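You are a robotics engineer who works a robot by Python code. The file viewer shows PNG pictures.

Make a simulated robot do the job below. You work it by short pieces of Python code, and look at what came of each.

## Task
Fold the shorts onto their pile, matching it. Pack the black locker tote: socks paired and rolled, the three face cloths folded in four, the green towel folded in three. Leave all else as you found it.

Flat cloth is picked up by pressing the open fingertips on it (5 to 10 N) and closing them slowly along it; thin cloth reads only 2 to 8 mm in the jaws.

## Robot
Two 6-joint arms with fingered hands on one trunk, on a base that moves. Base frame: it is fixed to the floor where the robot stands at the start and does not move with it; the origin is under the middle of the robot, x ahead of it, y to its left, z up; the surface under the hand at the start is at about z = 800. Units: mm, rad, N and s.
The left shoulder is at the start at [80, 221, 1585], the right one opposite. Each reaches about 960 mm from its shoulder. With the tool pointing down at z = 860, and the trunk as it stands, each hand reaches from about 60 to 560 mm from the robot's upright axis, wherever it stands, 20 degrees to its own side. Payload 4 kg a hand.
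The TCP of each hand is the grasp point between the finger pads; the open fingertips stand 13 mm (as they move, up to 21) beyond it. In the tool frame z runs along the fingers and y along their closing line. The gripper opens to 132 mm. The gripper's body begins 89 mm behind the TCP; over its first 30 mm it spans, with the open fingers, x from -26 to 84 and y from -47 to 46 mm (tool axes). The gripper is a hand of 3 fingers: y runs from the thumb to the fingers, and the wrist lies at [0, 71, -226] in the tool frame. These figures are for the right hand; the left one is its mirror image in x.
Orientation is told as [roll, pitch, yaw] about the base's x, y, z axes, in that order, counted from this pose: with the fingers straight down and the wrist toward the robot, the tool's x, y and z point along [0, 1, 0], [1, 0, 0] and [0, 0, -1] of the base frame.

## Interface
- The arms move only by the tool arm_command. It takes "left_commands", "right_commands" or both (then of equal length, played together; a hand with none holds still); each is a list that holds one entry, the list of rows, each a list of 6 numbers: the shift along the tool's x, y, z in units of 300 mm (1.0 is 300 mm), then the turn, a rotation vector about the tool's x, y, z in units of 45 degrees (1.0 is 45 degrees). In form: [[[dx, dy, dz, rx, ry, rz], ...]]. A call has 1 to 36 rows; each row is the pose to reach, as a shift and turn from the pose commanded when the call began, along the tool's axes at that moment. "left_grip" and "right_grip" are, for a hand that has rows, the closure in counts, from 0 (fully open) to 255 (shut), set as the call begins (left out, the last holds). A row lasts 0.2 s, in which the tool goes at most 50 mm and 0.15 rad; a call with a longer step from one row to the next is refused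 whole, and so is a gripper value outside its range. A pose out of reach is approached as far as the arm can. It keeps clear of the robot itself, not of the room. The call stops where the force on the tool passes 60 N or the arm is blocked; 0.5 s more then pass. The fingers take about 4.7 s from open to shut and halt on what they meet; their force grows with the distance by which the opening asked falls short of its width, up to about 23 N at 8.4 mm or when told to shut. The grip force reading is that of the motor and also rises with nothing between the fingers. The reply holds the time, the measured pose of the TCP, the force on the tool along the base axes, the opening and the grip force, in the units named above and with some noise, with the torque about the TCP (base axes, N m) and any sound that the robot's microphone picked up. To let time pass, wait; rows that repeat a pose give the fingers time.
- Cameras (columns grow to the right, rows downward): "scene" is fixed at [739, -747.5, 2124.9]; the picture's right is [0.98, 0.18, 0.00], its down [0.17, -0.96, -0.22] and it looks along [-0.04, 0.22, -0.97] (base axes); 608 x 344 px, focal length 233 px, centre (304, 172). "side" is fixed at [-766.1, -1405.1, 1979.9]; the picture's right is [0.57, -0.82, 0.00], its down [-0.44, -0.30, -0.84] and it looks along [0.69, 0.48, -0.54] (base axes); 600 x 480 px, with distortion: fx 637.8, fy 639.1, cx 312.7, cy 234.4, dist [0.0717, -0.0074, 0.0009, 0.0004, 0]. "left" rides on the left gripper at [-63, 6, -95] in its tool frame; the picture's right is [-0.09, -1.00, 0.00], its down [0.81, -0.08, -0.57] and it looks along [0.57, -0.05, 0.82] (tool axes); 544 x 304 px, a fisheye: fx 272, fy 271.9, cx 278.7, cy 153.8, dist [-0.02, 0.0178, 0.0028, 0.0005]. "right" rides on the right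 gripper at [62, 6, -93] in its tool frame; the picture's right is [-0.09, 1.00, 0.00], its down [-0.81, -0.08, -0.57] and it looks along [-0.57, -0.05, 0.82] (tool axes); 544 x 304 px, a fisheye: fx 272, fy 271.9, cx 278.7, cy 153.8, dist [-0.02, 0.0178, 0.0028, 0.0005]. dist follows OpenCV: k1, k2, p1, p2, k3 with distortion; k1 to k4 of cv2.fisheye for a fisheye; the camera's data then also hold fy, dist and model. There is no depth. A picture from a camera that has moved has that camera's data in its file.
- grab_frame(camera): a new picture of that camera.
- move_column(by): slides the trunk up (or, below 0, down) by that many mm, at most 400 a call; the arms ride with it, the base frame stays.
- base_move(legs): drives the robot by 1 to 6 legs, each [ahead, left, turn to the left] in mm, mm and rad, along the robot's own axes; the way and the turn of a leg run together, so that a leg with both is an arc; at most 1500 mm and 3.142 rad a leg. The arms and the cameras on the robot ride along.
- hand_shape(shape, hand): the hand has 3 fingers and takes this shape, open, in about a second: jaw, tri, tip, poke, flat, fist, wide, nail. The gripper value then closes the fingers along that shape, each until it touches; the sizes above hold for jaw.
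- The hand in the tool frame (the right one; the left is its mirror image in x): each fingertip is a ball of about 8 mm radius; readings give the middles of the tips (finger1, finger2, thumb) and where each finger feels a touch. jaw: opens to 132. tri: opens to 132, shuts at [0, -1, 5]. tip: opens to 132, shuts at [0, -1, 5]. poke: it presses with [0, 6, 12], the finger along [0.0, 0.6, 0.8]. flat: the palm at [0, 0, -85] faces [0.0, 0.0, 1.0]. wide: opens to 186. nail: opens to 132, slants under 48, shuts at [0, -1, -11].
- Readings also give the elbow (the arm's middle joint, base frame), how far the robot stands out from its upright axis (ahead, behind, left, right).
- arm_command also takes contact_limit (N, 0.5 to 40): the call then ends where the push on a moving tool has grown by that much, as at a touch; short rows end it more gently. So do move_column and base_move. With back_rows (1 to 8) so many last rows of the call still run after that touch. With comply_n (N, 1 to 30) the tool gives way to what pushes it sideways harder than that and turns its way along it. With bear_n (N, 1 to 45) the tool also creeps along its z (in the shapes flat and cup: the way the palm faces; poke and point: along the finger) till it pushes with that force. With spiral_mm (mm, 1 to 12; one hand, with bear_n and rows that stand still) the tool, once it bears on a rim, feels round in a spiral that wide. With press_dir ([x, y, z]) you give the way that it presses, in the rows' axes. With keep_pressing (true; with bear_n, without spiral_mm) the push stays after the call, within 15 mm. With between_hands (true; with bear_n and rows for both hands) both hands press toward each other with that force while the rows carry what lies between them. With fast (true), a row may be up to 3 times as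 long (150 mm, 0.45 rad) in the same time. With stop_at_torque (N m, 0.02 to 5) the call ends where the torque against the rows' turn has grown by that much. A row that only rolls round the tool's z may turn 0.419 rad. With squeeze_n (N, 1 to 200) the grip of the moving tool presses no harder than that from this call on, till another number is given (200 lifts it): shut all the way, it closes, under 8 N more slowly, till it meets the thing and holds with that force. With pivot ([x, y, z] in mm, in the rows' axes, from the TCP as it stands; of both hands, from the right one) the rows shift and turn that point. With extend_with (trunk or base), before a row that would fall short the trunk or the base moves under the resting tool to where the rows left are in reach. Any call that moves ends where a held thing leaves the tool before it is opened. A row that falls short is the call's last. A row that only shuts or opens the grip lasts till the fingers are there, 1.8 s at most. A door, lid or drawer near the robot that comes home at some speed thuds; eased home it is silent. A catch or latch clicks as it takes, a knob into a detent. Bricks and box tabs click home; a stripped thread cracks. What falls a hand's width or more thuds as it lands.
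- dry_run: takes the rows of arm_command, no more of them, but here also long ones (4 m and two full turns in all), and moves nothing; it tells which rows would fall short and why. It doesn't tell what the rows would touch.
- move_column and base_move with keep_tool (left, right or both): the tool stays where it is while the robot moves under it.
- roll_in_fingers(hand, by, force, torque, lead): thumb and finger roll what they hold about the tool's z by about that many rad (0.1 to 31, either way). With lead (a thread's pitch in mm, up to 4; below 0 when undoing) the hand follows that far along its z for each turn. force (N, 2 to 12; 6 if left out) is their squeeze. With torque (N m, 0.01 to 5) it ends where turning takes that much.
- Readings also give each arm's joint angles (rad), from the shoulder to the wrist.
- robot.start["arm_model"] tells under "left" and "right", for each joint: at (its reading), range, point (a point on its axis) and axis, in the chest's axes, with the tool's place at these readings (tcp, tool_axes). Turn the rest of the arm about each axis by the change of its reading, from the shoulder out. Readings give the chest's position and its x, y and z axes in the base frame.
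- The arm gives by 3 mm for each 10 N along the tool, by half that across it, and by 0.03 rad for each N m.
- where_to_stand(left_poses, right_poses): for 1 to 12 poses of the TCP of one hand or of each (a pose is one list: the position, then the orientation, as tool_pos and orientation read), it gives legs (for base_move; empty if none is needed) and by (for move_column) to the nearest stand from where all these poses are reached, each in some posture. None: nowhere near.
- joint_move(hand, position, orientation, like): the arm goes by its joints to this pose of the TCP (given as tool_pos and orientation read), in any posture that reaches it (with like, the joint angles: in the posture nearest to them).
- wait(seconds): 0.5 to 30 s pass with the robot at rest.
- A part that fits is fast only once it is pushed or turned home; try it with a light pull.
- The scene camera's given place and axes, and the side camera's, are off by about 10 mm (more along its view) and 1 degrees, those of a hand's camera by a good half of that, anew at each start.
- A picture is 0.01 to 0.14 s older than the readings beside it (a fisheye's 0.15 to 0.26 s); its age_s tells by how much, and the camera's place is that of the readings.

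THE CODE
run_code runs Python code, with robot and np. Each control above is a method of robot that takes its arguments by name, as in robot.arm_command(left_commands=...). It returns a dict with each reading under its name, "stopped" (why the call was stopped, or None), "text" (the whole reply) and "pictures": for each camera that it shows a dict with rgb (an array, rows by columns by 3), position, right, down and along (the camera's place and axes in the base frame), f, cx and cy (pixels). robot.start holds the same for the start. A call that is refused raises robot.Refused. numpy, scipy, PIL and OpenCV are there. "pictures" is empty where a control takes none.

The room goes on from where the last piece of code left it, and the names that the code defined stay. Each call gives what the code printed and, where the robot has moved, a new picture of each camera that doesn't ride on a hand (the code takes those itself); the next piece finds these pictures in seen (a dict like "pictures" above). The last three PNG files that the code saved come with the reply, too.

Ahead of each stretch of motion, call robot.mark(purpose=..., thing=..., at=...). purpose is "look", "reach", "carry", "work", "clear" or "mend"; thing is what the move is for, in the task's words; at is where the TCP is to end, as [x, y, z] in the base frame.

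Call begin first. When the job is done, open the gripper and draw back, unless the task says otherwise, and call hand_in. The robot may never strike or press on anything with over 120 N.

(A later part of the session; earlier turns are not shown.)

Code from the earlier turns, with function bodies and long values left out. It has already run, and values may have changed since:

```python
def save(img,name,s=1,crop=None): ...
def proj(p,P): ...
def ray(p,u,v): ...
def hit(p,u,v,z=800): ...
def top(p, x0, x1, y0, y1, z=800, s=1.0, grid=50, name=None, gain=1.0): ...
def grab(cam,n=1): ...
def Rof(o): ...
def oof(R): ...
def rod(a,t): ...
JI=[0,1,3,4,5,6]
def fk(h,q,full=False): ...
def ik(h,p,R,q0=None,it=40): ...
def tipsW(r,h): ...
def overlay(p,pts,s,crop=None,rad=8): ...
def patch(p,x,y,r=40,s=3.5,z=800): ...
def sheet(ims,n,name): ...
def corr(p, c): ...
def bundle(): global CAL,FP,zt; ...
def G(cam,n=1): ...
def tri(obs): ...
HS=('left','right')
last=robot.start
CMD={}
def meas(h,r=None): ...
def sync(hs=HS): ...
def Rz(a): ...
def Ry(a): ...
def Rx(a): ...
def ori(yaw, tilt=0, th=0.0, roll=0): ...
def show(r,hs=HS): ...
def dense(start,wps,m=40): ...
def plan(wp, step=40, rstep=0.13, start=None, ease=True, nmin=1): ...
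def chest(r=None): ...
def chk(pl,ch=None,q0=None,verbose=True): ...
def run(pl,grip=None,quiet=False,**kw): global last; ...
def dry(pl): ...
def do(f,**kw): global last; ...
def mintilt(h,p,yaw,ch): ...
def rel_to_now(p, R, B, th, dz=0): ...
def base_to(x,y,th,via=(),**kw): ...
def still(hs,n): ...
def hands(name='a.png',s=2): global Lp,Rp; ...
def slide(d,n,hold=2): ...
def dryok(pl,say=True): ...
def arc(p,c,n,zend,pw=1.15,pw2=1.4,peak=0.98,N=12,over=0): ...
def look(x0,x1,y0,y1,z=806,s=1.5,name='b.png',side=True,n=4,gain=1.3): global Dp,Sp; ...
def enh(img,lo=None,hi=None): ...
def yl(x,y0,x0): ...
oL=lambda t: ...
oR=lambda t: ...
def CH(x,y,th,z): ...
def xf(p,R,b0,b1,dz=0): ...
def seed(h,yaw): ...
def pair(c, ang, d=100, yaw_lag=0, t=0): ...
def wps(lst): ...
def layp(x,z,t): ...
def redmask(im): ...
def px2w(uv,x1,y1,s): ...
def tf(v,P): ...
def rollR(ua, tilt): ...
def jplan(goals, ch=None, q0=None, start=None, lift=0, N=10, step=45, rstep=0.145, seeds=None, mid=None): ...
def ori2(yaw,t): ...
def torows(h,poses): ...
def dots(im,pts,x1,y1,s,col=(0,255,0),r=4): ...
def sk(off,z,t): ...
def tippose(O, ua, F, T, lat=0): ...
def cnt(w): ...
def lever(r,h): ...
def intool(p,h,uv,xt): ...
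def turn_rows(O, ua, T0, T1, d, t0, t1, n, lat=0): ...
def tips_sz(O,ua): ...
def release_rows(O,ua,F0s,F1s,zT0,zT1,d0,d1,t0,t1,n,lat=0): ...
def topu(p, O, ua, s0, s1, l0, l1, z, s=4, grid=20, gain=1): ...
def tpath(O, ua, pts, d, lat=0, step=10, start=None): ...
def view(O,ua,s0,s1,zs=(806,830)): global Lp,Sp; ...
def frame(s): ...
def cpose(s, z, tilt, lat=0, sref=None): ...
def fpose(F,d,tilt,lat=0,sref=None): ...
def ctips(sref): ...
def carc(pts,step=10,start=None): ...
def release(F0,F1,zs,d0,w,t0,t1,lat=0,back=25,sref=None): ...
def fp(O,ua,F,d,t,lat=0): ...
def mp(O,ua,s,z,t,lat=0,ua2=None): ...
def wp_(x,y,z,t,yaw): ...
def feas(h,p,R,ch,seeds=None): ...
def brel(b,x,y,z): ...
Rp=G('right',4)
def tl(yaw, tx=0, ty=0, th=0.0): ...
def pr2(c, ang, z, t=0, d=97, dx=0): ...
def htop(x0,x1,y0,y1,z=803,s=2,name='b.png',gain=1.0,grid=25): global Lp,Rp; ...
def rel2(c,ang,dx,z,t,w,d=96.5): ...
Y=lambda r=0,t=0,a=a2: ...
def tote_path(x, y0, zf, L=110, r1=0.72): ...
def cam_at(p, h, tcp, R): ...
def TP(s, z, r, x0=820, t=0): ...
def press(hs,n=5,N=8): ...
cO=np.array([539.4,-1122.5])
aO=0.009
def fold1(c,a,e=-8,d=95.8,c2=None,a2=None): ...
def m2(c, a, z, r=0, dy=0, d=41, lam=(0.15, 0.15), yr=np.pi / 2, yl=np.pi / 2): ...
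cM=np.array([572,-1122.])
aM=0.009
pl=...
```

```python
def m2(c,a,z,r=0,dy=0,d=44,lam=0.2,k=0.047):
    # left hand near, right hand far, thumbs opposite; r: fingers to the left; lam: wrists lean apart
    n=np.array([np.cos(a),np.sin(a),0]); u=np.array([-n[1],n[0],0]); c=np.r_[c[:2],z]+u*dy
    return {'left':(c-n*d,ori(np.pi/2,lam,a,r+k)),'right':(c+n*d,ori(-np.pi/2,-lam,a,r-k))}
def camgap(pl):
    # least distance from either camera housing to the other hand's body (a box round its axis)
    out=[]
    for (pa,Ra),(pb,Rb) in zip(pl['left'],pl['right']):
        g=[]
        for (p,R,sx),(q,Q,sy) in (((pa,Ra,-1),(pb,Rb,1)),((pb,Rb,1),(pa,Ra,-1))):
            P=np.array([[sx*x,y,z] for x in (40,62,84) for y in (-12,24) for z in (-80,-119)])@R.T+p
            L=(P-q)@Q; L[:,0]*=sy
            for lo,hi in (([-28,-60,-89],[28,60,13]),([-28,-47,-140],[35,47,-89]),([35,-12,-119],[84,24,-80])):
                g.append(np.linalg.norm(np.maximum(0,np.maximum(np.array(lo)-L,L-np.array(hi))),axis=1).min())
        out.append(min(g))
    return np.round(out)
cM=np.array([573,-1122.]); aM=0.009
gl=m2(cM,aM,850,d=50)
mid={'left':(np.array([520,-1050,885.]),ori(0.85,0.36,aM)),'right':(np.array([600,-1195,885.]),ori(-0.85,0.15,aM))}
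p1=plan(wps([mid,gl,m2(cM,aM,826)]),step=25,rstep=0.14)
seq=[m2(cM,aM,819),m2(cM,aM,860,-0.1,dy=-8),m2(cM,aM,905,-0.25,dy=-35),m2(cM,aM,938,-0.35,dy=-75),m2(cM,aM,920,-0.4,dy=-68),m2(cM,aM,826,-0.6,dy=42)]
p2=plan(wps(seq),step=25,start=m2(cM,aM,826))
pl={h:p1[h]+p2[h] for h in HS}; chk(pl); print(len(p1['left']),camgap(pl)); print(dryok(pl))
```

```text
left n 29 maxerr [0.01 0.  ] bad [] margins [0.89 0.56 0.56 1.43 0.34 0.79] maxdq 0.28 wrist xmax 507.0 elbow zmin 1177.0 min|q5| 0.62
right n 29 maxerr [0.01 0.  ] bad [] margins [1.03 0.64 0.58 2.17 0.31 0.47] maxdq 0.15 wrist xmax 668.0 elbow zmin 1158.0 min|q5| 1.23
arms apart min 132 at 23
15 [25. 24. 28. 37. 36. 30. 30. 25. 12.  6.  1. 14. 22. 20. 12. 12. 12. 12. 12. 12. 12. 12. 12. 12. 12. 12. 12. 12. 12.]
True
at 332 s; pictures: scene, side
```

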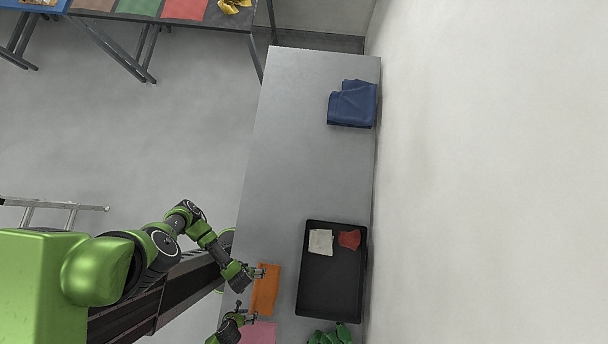

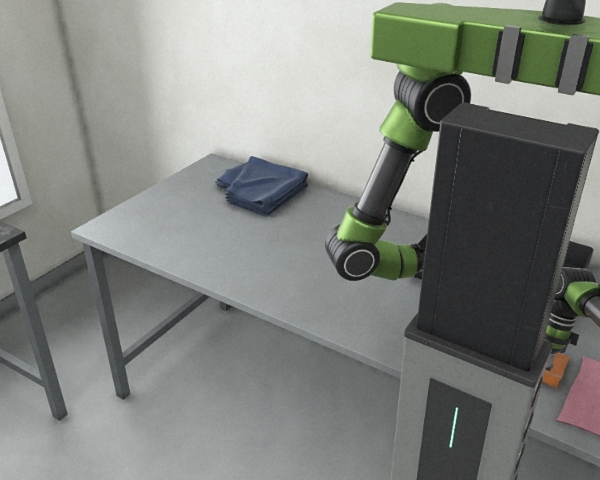

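```python
cM=np.array([574,-1122.]); KW=dict(d=39,lam=0.235)
mid={'left':(np.array([505,-1050,885.]),ori(0.85,0.38,aM)),'right':(np.array([615,-1205,885.]),ori(-0.85,0.12,aM))}
p1=plan(wps([mid,m2(cM,aM,862,d=58,lam=0.235,k=0.054),m2(cM,aM,826,k=0.054,**KW)]),step=25,rstep=0.14)
chk(p1); print(camgap(p1))
robot.mark(purpose='reach',thing='orange face cloth',at=[float(v) for v in m2(cM,aM,820,**KW)['left'][0]])
if camgap(p1).min()>=7 and dryok(p1):
    run(p1); 
    hands(s=1.6)
```

```text
left n 15 maxerr [0.01 0.  ] bad [] margins [0.83 0.52 0.54 2.37 0.34 0.67] maxdq 0.19 wrist xmax 505.0 elbow zmin 1177.0 min|q5| 0.69
right n 15 maxerr [0.01 0.  ] bad [] margins [1.2  0.65 0.58 2.16 0.27 0.97] maxdq 0.17 wrist xmax 685.0 elbow zmin 1158.0 min|q5| 1.26
arms apart min 130 at 14
[26. 28. 41. 51. 53. 58. 60. 46. 27. 23. 34. 43. 43. 21.  9.]
t 335.2 stopped None base [298.3, -1129.7, 0.048] chest z 1534.8
  left [534.8, -1122.0, 825.4] [-0.236, -0.049, 1.581] F [-1.1, -0.1, -0.6] w 35.5 gf 0.1 tips [[-11.9, 25.9, 4.5], [11.7, 25.7, 4.9], [-0.5, -27.2, 3.9]]
  right [612.1, -1122.6, 825.8] [-0.236, -0.054, -1.559] F [0.9, -0.4, 0.4] w 35.2 gf 0.0 tips [[12.0, 25.0, 5.0], [-12.5, 25.4, 5.0], [0.2, -26.7, 4.1]]
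   left joints allow a turn about the tool's z of [1.745, -0.175]
   right joints allow a turn about the tool's z of [0.698, -1.396]
at 335 s; pictures: scene, side, a.png
```

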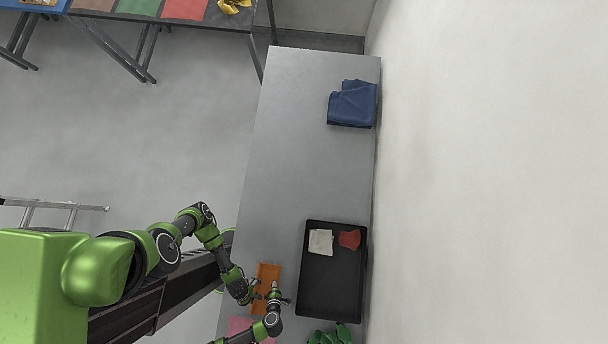

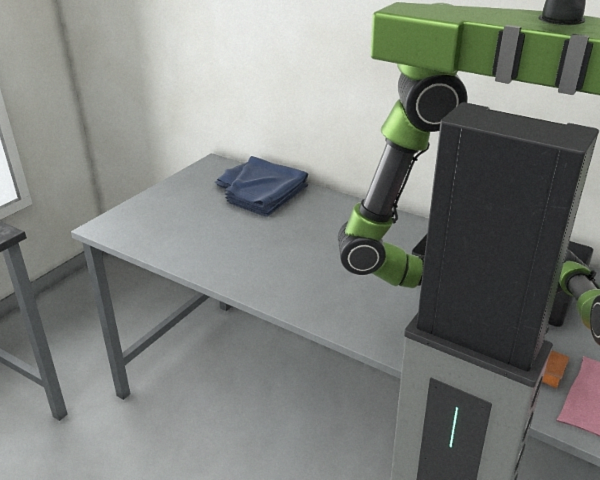

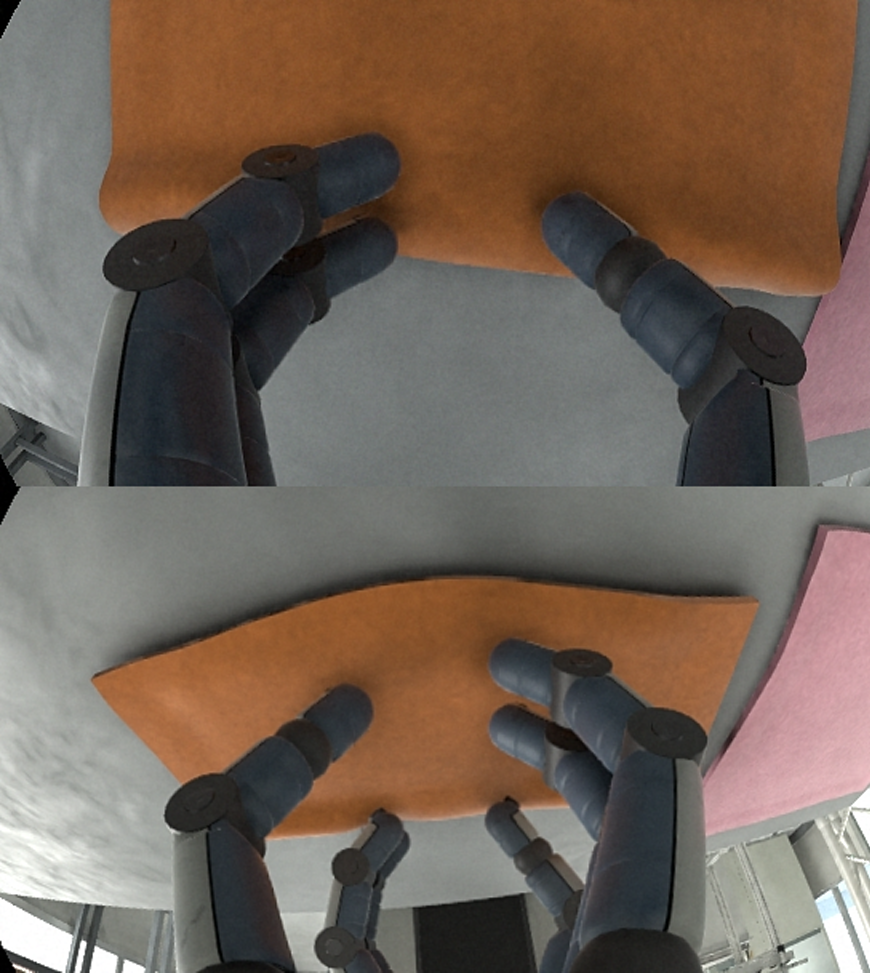

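```python
o=press(HS,n=5,N=8)
for h in HS: print(tipsW(last,h).round(1))
```

```text
left at [536.2, -1121.5, 820.3] dF [-1.5 -0.7  7.9] lever tool x,y 4 -1
right at [610.9, -1122.8, 820.0] dF [1.4 0.7 4.1] lever tool x,y -14 14
[[  548.6 -1095.4   820. ]
 [  525.4 -1096.8   814.3]
 [  537.6 -1147.6   815.3]]
[[  621.6 -1147.9   814.1]
 [  597.9 -1148.4   819.3]
 [  609.8 -1096.4   814.6]]
at 337 s; pictures: scene, side
```

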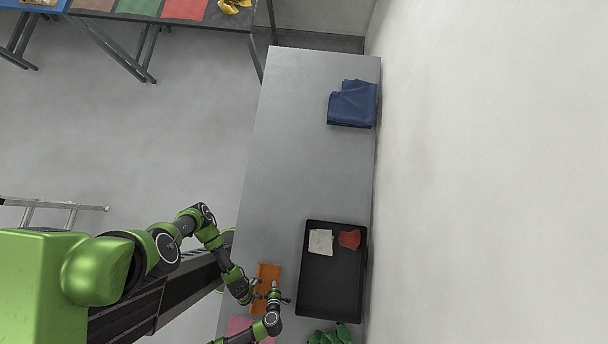

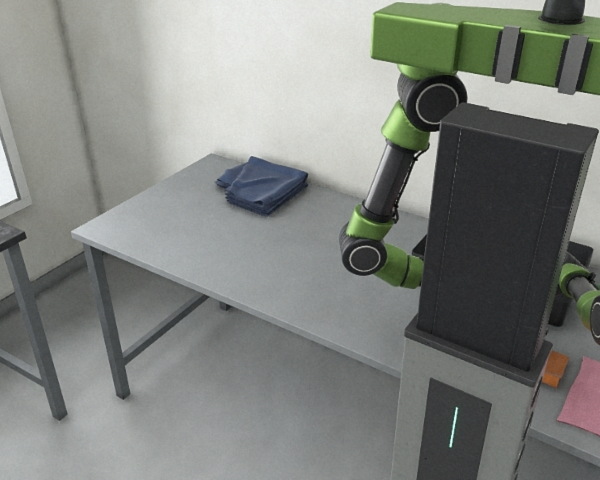

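```python
def close_ramp(dk=0.055,dz=(0,0.8),N=9,a=0.0):
    pl={}
    for h,sg,z in zip(HS,(1,-1),dz):
        p,R=CMD[h]; pl[h]=[(p-[0,0,z*min(1,(i+1)/2)],Rz(a)@Rx(sg*dk*[0.08,0.22,0.42,0.68,0.9,1,1][i])@Rz(-a)@R) for i in range(7)]
    run(pl,grip={h:255 for h in HS},bear_n=N)
robot.mark(purpose='work',thing='orange face cloth',at=[float(v) for v in m2(cM,aM,826,dy=42,**KW)['left'][0]])
close_ramp()
hands(s=1.6)
```

```text
t 338.7 stopped None base [298.3, -1129.7, 0.048] chest z 1534.9
  left [537.1, -1122.0, 819.4] [-0.239, -0.105, 1.579] F [0.3, 1.3, 9.1] w 7.4 gf 3.8 tips [[-12.1, 9.2, 7.4], [12.0, 13.8, 4.3], [-0.6, -11.4, 3.6]]
  right [610.8, -1122.4, 819.3] [-0.232, -0.11, -1.562] F [0.5, -1.3, 9.6] w 6.6 gf 22.8 tips [[11.8, 13.3, 5.0], [-12.4, 6.0, 5.8], [-0.1, -13.1, 4.2]]
   left joints allow a turn about the tool's z of [1.396, -0.349]
   right joints allow a turn about the tool's z of [0.698, -1.396]
at 339 s; pictures: scene, side, a.png
```

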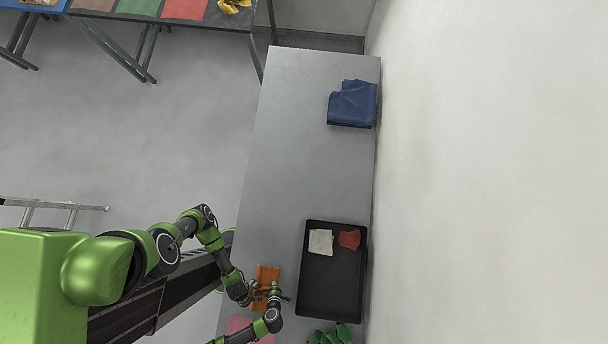

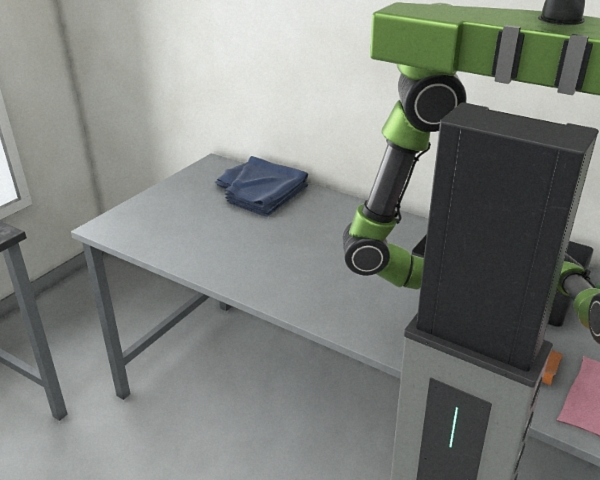

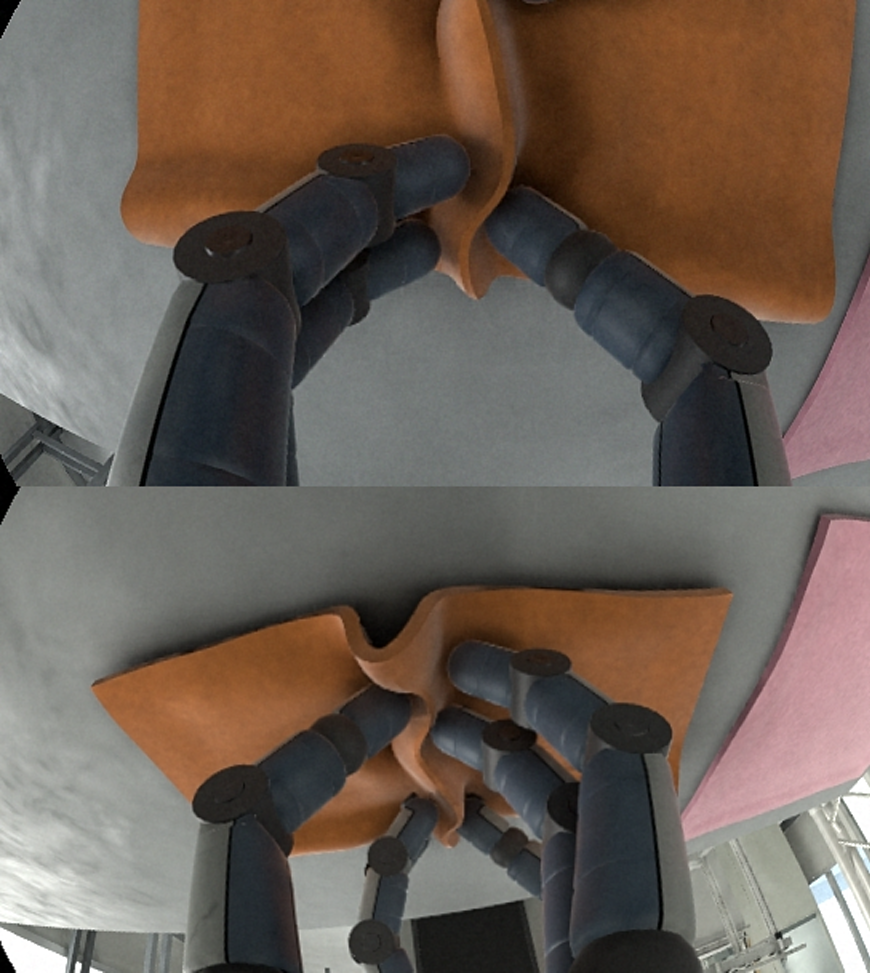

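```python
def fold2(c,a,y0=-75,d=37,lam=0.25,L=117):
    K=dict(d=d,lam=lam)
    up=[m2(c,a,858,-0.08,dy=y0*0.1,k=0.08,**K),m2(c,a,903,-0.24,dy=y0*0.47,k=0.05,**K),m2(c,a,935,-0.36,dy=y0,k=0.03,**K)]
    dn=[m2(c,a,920,-0.4,dy=y0+6,k=0.03,**K),m2(c,a,872,-0.52,dy=y0+L*0.5,k=0.03,**K),m2(c,a,831,-0.6,dy=y0+L-10,k=0.03,**K),m2(c,a,826,-0.6,dy=y0+L,k=0.03,**K)]
    p1=plan(wps(up),step=24); p2=plan(wps(dn),step=18,start=up[-1])
    pl={h:p1[h]+p2[h] for h in HS}; chk(pl); print(camgap(pl))
    if dryok(pl):
        run(p1,quiet=True); hands('c.png',s=1.4); run(p2); return True
fold2(cM,aM)
hands(s=1.4)
look(480,700,-1260,-1000,z=812,s=3,side=False,n=8,gain=1)
```

```text
left n 19 maxerr [0.02 0.  ] bad [] margins [0.89 0.6  0.6  1.37 0.75 0.76] maxdq 0.2 wrist xmax 484.0 elbow zmin 1176.0 min|q5| 0.56
right n 19 maxerr [0. 0.] bad [] margins [1.05 1.02 0.74 2.23 0.31 0.47] maxdq 0.11 wrist xmax 667.0 elbow zmin 1159.0 min|q5| 1.27
arms apart min 127 at 0
[4. 7. 8. 8. 8. 8. 8. 8. 8. 8. 8. 8. 8. 8. 8. 8. 8. 8. 8.]
t 344.8 stopped None base [298.3, -1129.7, 0.048] chest z 1534.9
  left [536.1, -1079.6, 825.5] [-0.251, 0.573, 1.581] F [1.0, 0.7, -0.2] w 5.4 gf 22.8 tips [[-11.9, 6.2, 6.6], [12.0, 9.4, 2.9], [0.1, -8.6, 1.6]]
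  right [609.6, -1080.0, 825.6] [-0.257, -0.634, -1.555] F [-1.4, -1.4, 1.7] w 6.6 gf 23.3 tips [[12.1, 9.2, 3.8], [-12.4, 6.0, 5.8], [0.0, -10.8, 1.9]]
   left joints allow a turn about the tool's z of [4.887, -0.873]
   right joints allow a turn about the tool's z of [0.349, -1.047]
at 345 s; pictures: scene, side, c.png, a.png, b.png
```

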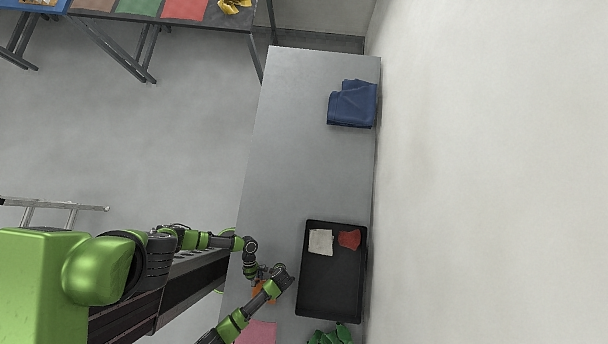

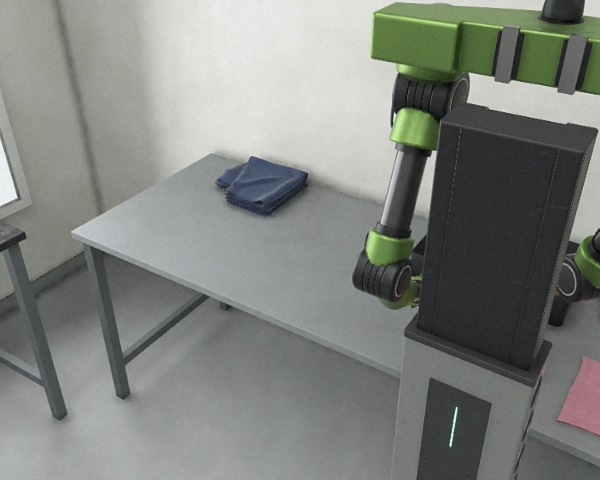

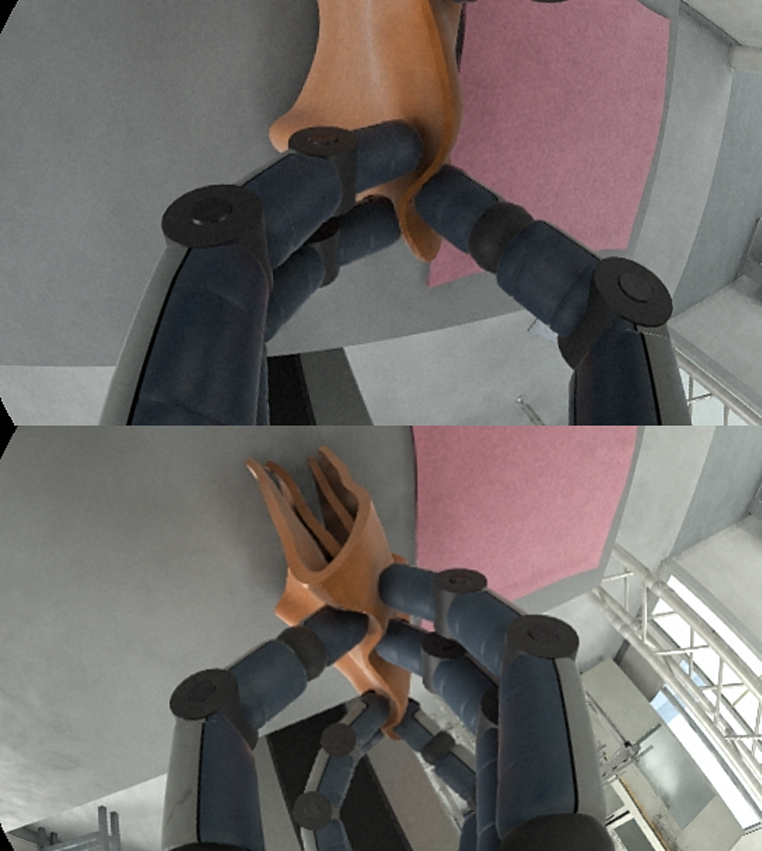

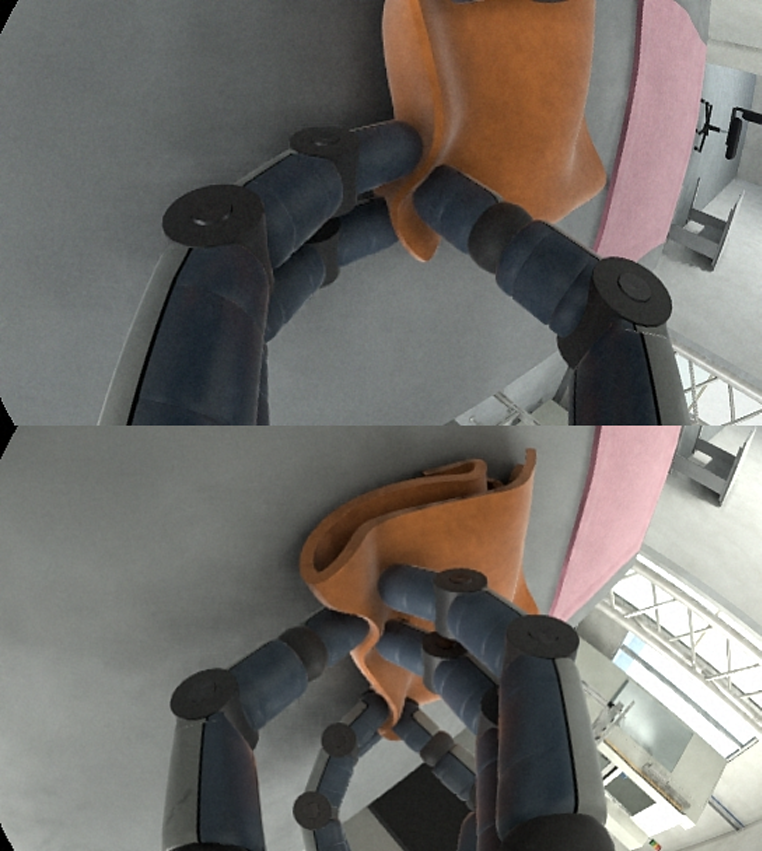

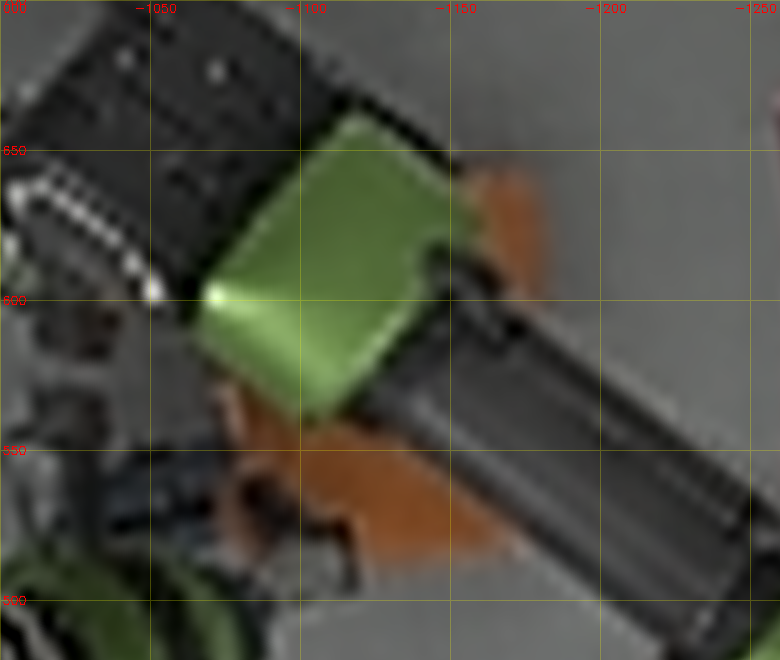

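```python
gT=m2(cM,aM,935,-0.36,dy=-75,k=0.03,d=37,lam=0.25)
Q=cam_at(Rp,'right',*gT['right']); print(Q['position'],gT['right'][0])
for nm,(u,v) in dict(l4=(250,460),l3=(270,464),l2=(311,460),l1=(323,447),apex=(312,582)).items():
    u,v=u/1.4,(v-425.6)/1.4
    print(nm,[hit(Q,u,v,z).round() for z in ((835,825,815,805) if nm!='apex' else (950,940,930))])
for dy,z,r in [(-80,932,-0.1),(20,902,-0.3),(130,826,-0.6),(160,826,-0.5)]:
    g=m2(cM,aM,z,r,dy=dy,k=0.03,d=37,lam=0.25); print(dy,[feas(h,*g[h],chest(),seeds=[np.array(last[h+'_joint angles'])[JI]])[0] for h in HS])
```

```text
[  703.49053449 -1171.9320343   1020.68673067] [  611.6734924  -1196.66396702   935.        ]
l4 [array([  645., -1174.,   835.]), array([  642., -1174.,   825.]), array([  639., -1174.,   815.]), array([  636., -1174.,   805.])]
l3 [array([  640., -1183.,   835.]), array([  636., -1184.,   825.]), array([  633., -1184.,   815.]), array([  629., -1185.,   805.])]
l2 [array([  635., -1204.,   835.]), array([  632., -1205.,   825.]), array([  628., -1207.,   815.]), array([  624., -1209.,   805.])]
l1 [array([  641., -1211.,   835.]), array([  637., -1213.,   825.]), array([  634., -1215.,   815.]), array([  631., -1217.,   805.])]
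apex [array([  648., -1178.,   950.]), array([  641., -1179.,   940.]), array([  633., -1180.,   930.])]
-80 [(0.0, -0.54, 5), (0.0, -0.35, 4)]
20 [(0.0, -0.54, 1), (0.0, -0.51, 4)]
130 [(0.0, -0.23, 4), (0.0, -0.4, 5)]
160 [(0.0, -0.21, 4), (0.0, -0.44, 5)]
at 345 s; pictures: none, as the robot has not moved
```

```python
K=dict(d=37,lam=0.25,k=0.03)
robot.mark(purpose='mend',thing='orange face cloth',at=[float(v) for v in m2(cM,aM,826,dy=148,**K)['left'][0]])
up=[m2(cM,aM,880,-0.42,dy=5,**K),m2(cM,aM,930,-0.12,dy=-55,**K)]
dn=[m2(cM,aM,920,-0.14,dy=-40,**K),m2(cM,aM,897,-0.3,dy=48,**K),m2(cM,aM,866,-0.46,dy=98,**K),m2(cM,aM,831,-0.58,dy=138,**K),m2(cM,aM,826,-0.58,dy=148,**K)]
p1=plan(wps(up),step=24); p2=plan(wps(dn),step=20,start=up[-1])
pl={h:p1[h]+p2[h] for h in HS}; chk(pl); print(camgap(pl).min())
if dryok(pl):
    run(p1,quiet=True); hands('c.png',s=1.4)
```

```text
left n 21 maxerr [0.01 0.  ] bad [] margins [0.83 0.51 0.56 1.44 0.17 0.64] maxdq 0.32 wrist xmax 481.0 elbow zmin 1178.0 min|q5| 0.67
right n 21 maxerr [0.02 0.  ] bad [] margins [0.92 0.97 0.41 2.27 0.39 0.4 ] maxdq 0.28 wrist xmax 668.0 elbow zmin 1159.0 min|q5| 1.08
arms apart min 129 at 14
8.0
left hand would fall short: row 18, 19, 20, 21 (row 18: the arm would meet the robot's body; short by 19.0 mm and 0.035 rad; the last pose is in reach with the trunk moved by 50.0 mm; with extend_with the robot looks for a place from which the rows are in reach)
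at 345 s; pictures: scene, side
```

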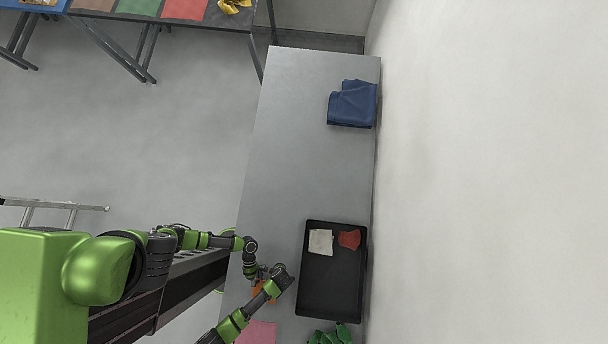

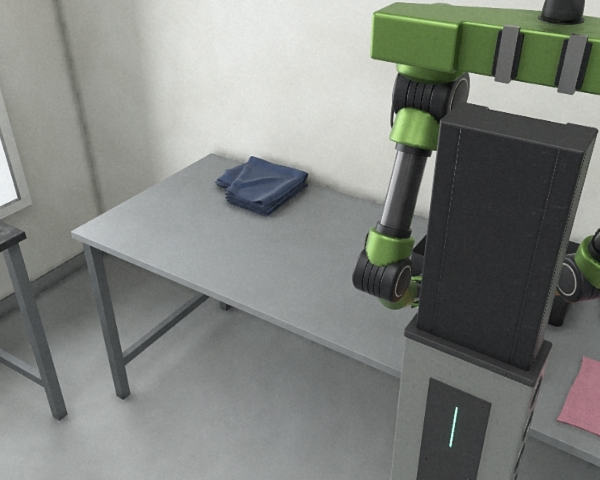

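```python
cM2=cM+[10,0]
def lay2(c,a,y0,K=K):
    return [m2(c,a,920,-0.14,dy=y0+15,**K),m2(c,a,897,-0.28,dy=y0+100,**K),m2(c,a,866,-0.42,dy=y0+148,**K),m2(c,a,831,-0.5,dy=y0+186,**K),m2(c,a,826,-0.5,dy=y0+196,**K)]
up=[m2(cM,aM,880,-0.42,dy=-5,**K),m2(cM2,aM,931,-0.12,dy=-102,**K)]
dn=lay2(cM2,aM,-102)
p1=plan(wps(up),step=24); p2=plan(wps(dn),step=20,start=up[-1])
pl={h:p1[h]+p2[h] for h in HS}; chk(pl); print(camgap(pl).min())
if dryok(pl):
    run(p1,quiet=True); hands('c.png',s=1.4)
```

```text
left n 22 maxerr [0.02 0.  ] bad [] margins [0.76 0.57 0.63 1.44 0.56 0.54] maxdq 0.32 wrist xmax 491.0 elbow zmin 1166.0 min|q5| 0.63
right n 22 maxerr [0.02 0.  ] bad [] margins [1.02 0.96 0.7  2.27 0.31 0.48] maxdq 0.17 wrist xmax 678.0 elbow zmin 1159.0 min|q5| 1.25
arms apart min 129 at 8
8.0
at 347 s; pictures: scene, side, c.png
```

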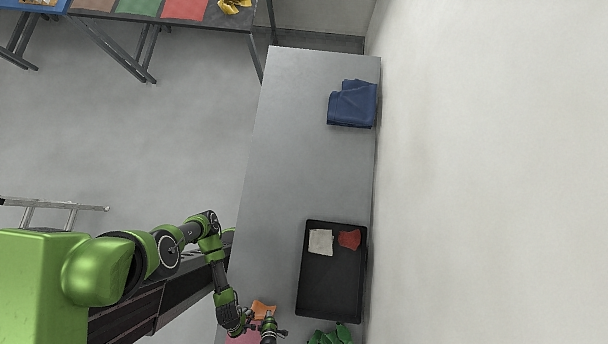

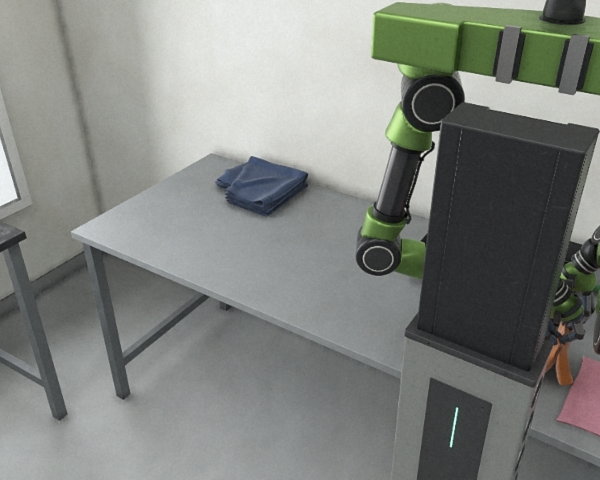

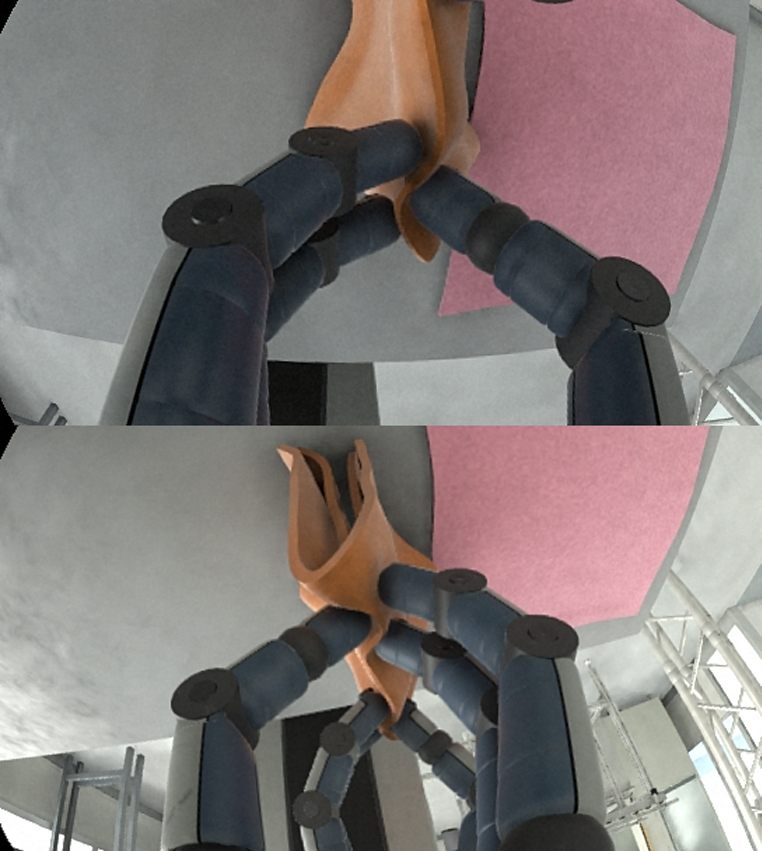

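```python
Dp=G('side',8); 
save(Dp['rgb'],'c.png',10,crop=(530,320,600,410))
for nm,(u,v) in dict(a=(565,386),b=(572,381)).items(): print(nm,[hit(Dp,u,v,z).round() for z in (830,820,810,801)])
Rp=G('right',3); save(Rp['rgb'],'a.png',7,crop=(170,0,330,150))
print(Rp['position'],last['right_tool_pos'])
```

```text
a [array([  506., -1261.,   830.]), array([  517., -1260.,   820.]), array([  528., -1259.,   810.]), array([  538., -1258.,   801.])]
b [array([  532., -1270.,   830.]), array([  543., -1269.,   820.]), array([  555., -1268.,   810.]), array([  565., -1267.,   801.])]
[  713.68999601 -1219.52028227  1018.58443731] [621.4, -1223.8, 929.8]
at 349 s; pictures: c.png, a.png
```

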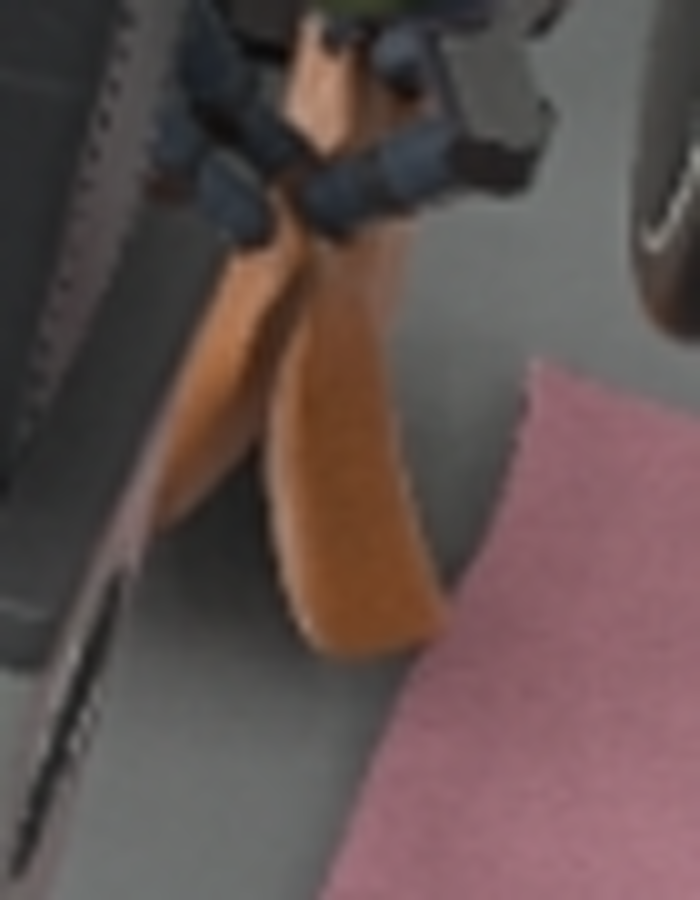

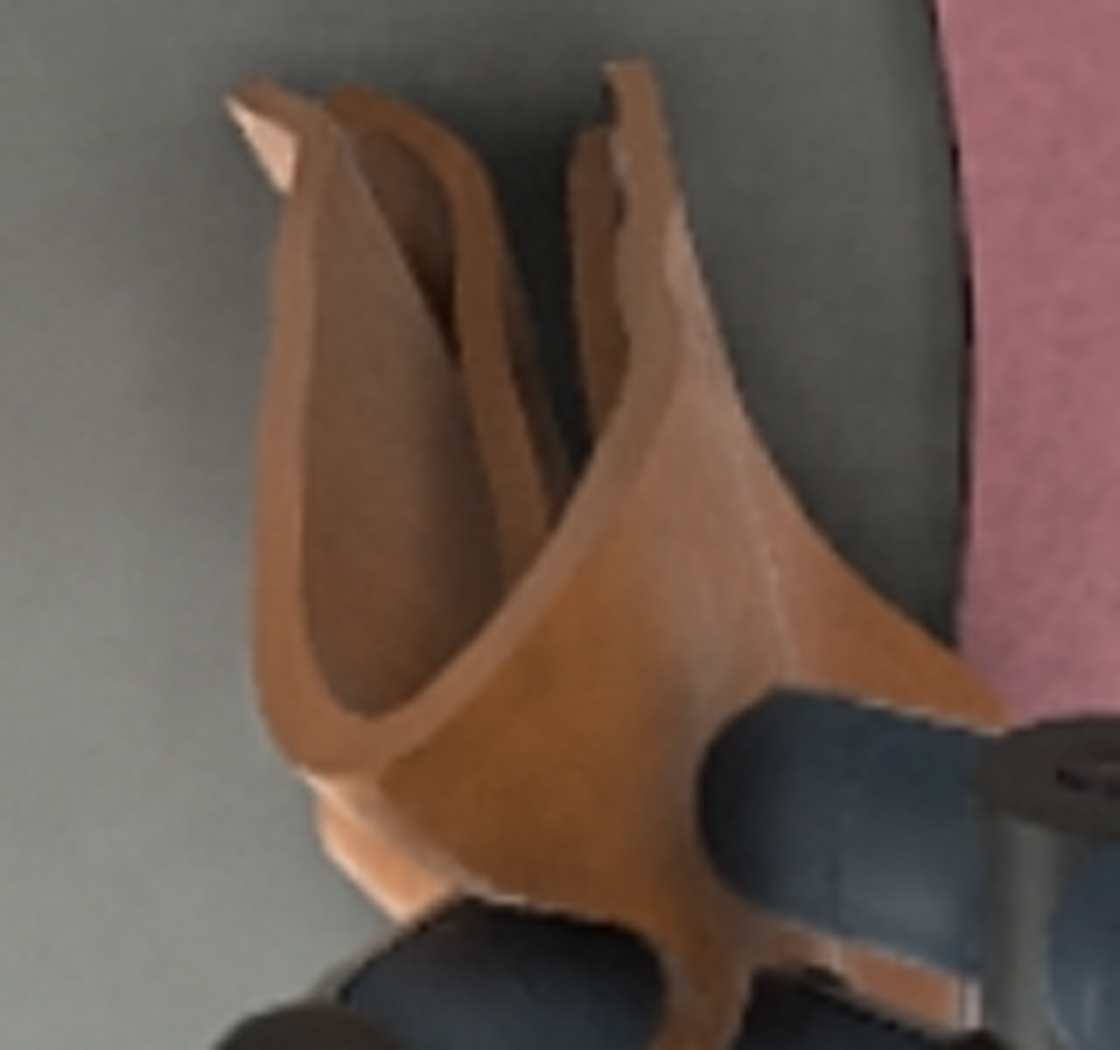

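```python
def lay3(c,a,y0,r=0.8,sg=-1,K=K,r1=0.5):
    return [m2(c,a,921,-sg*r,dy=y0+sg*10,**K),m2(c,a,897,-sg*r,dy=y0+sg*82,**K),m2(c,a,866,-sg*(r+r1)/2,dy=y0+sg*128,**K),m2(c,a,831,-sg*r1,dy=y0+sg*166,**K),m2(c,a,826,-sg*r1,dy=y0+sg*175,**K)]
for y0,r in [(110,0.8),(130,0.8),(90,0.8),(110,0.95)]:
    up=[m2(cM2,aM,940,0.35,dy=y0-80,**K),m2(cM2,aM,934,r,dy=y0,**K)]
    dn=lay3(cM2,aM,y0,r)
    p1=plan(wps(up),step=32); p2=plan(wps(dn),step=20,start=up[-1])
    pl={h:p1[h]+p2[h] for h in HS}; print(y0,r); chk(pl); print(camgap(pl).min(),dryok(pl))
```

```text
110 0.8
left n 21 maxerr [0.01 0.  ] bad [] margins [0.63 0.78 0.52 2.64 0.42 0.33] maxdq 0.11 wrist xmax 492.0 elbow zmin 1158.0 min|q5| 0.88
right n 21 maxerr [0.02 0.  ] bad [] margins [1.5  0.96 0.7  1.32 0.33 0.97] maxdq 0.14 wrist xmax 679.0 elbow zmin 1158.0 min|q5| 1.33
arms apart min 115 at 16
8.0 True
130 0.8
left n 22 maxerr [0. 0.] bad [] margins [0.65 0.73 0.49 2.63 0.44 0.36] maxdq 0.09 wrist xmax 492.0 elbow zmin 1158.0 min|q5| 0.86
right n 22 maxerr [0.02 0.  ] bad [] margins [1.44 0.96 0.7  1.31 0.33 0.94] maxdq 0.14 wrist xmax 679.0 elbow zmin 1158.0 min|q5| 1.28
arms apart min 126 at 17
8.0 True
90 0.8
left n 21 maxerr [0. 0.] bad [] margins [0.61 0.82 0.55 2.64 0.4  0.31] maxdq 0.12 wrist xmax 492.0 elbow zmin 1158.0 min|q5| 0.88
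right n 21 maxerr [0.01 0.  ] bad [] margins [1.55 0.96 0.7  1.34 0.33 0.98] maxdq 0.13 wrist xmax 679.0 elbow zmin 1158.0 min|q5| 1.39
arms apart min 103 at 16
8.0 True
110 0.95
left n 22 maxerr [0.01 0.  ] bad [] margins [0.62 0.78 0.52 2.57 0.32 0.33] maxdq 0.11 wrist xmax 492.0 elbow zmin 1158.0 min|q5| 0.88
right n 22 maxerr [0.02 0.  ] bad [] margins [1.54 0.96 0.7  1.17 0.33 0.97] maxdq 0.14 wrist xmax 679.0 elbow zmin 1158.0 min|q5| 1.38
arms apart min 96 at 15
8.0 True
at 349 s; pictures: scene, side
```

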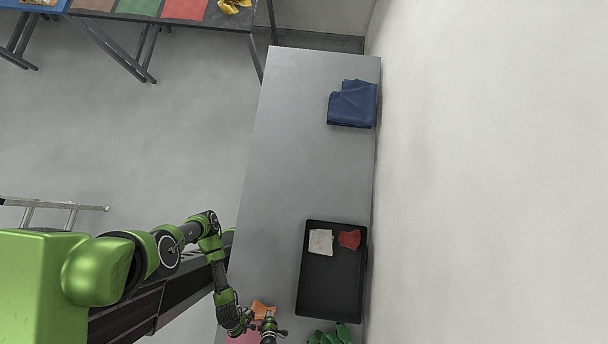

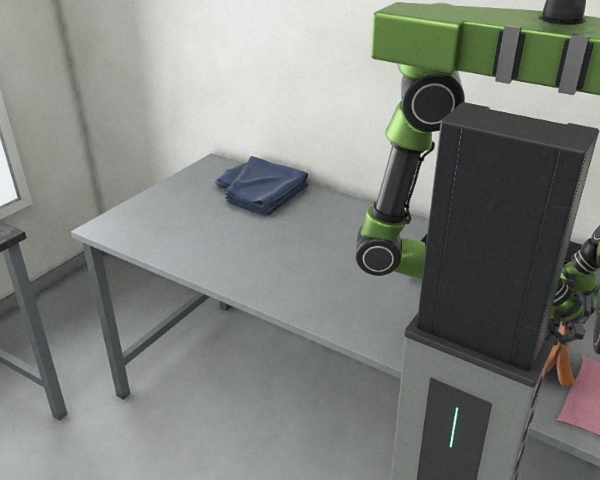

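```python
y0,r=130,0.82
up=[m2(cM2,aM,940,0.35,dy=y0-80,**K),m2(cM2,aM,934,r,dy=y0,**K)]
p1=plan(wps(up),step=32)
robot.mark(purpose='work',thing='orange face cloth',at=[float(v) for v in m2(cM2,aM,826,dy=-45,**K)['left'][0]])
if dryok(p1): run(p1)
hands('a.png',s=1.6)
Sp=G('scene',8); top(Sp,480,720,-1100,-860,z=830,s=3,grid=25,name='b.png');
```

```text
t 351.6 stopped None base [298.3, -1129.7, 0.048] chest z 1534.8
  left [546.0, -990.9, 932.8] [-0.255, -0.85, 1.585] F [2.6, -1.6, -2.1] w 4.6 gf 23.2 tips [[-12.5, 6.9, 6.7], [12.2, 9.8, 3.3], [0.3, -5.8, 1.5]]
  right [619.5, -991.5, 933.0] [-0.255, 0.785, -1.566] F [-2.8, -2.6, 0.6] w 6.6 gf 22.8 tips [[12.0, 6.8, 2.2], [-12.8, 4.1, 5.3], [0.0, -10.8, 1.9]]
   left joints allow a turn about the tool's z of [0.698, -0.524]
   right joints allow a turn about the tool's z of [1.047, -1.571]
at 352 s; pictures: scene, side, a.png, b.png
```

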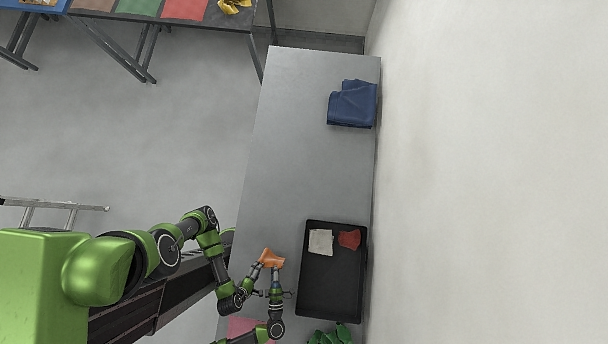

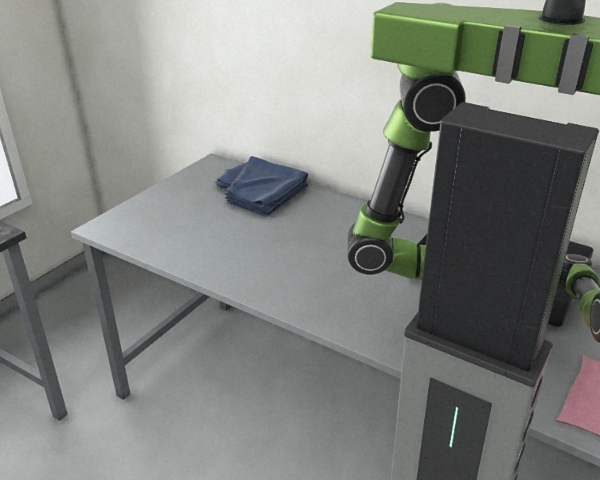

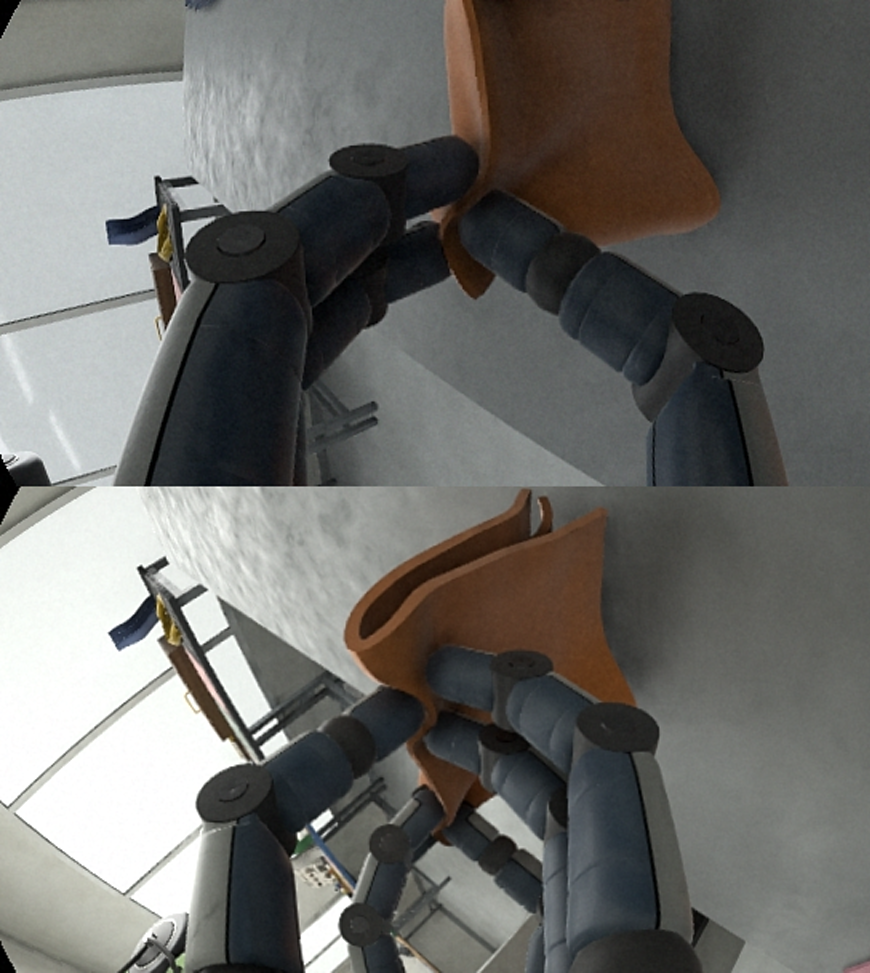

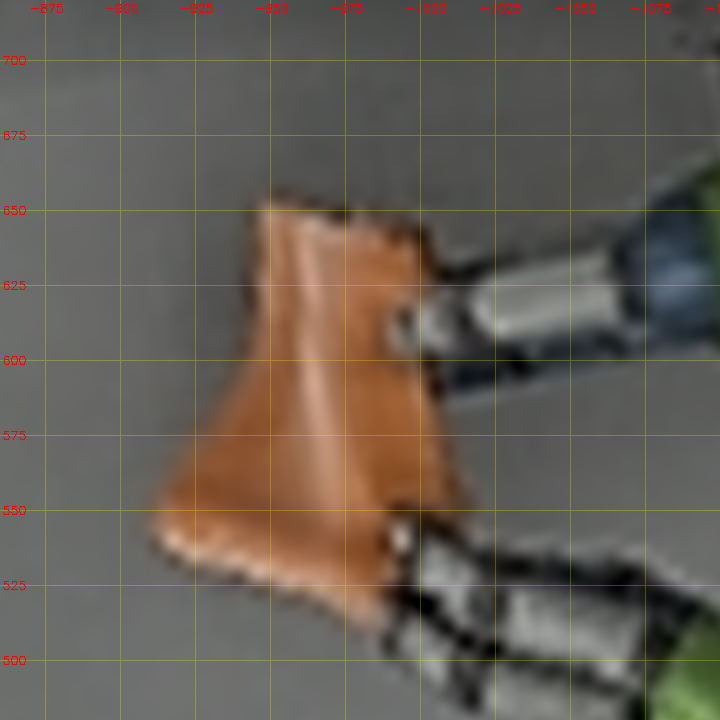

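```python
dn=lay3(cM2,aM,y0,r)
p2=plan(wps(dn),step=20); chk(p2)
if dryok(p2): run(p2)
hands('a.png',s=1.6)
Sp=G('scene',8); top(Sp,480,720,-1230,-990,z=812,s=3,grid=25,name='b.png');
```

```text
left n 12 maxerr [0. 0.] bad [] margins [0.65 0.8  0.67 2.63 0.44 0.36] maxdq 0.09 wrist xmax 492.0 elbow zmin 1158.0 min|q5| 1.12
right n 12 maxerr [0. 0.] bad [] margins [1.46 1.03 1.2  1.29 0.45 1.52] maxdq 0.07 wrist xmax 679.0 elbow zmin 1158.0 min|q5| 1.31
arms apart min 124 at 6
t 354.6 stopped None base [298.3, -1129.7, 0.048] chest z 1534.8
  left [547.1, -1165.8, 825.4] [-0.25, -0.532, 1.581] F [2.5, 0.2, -0.5] w 4.6 gf 23.2 tips [[-12.5, 6.9, 6.7], [12.2, 8.6, 4.1], [0.3, -5.8, 1.5]]
  right [620.9, -1167.0, 825.5] [-0.255, 0.473, -1.566] F [-2.4, -1.4, 0.7] w 6.5 gf 23.2 tips [[12.0, 6.8, 2.2], [-12.1, 4.3, 4.9], [-0.1, -10.3, 3.0]]
   left joints allow a turn about the tool's z of [1.047, -0.175]
   right joints allow a turn about the tool's z of [1.396, -1.047]
at 355 s; pictures: scene, side, a.png, b.png
```

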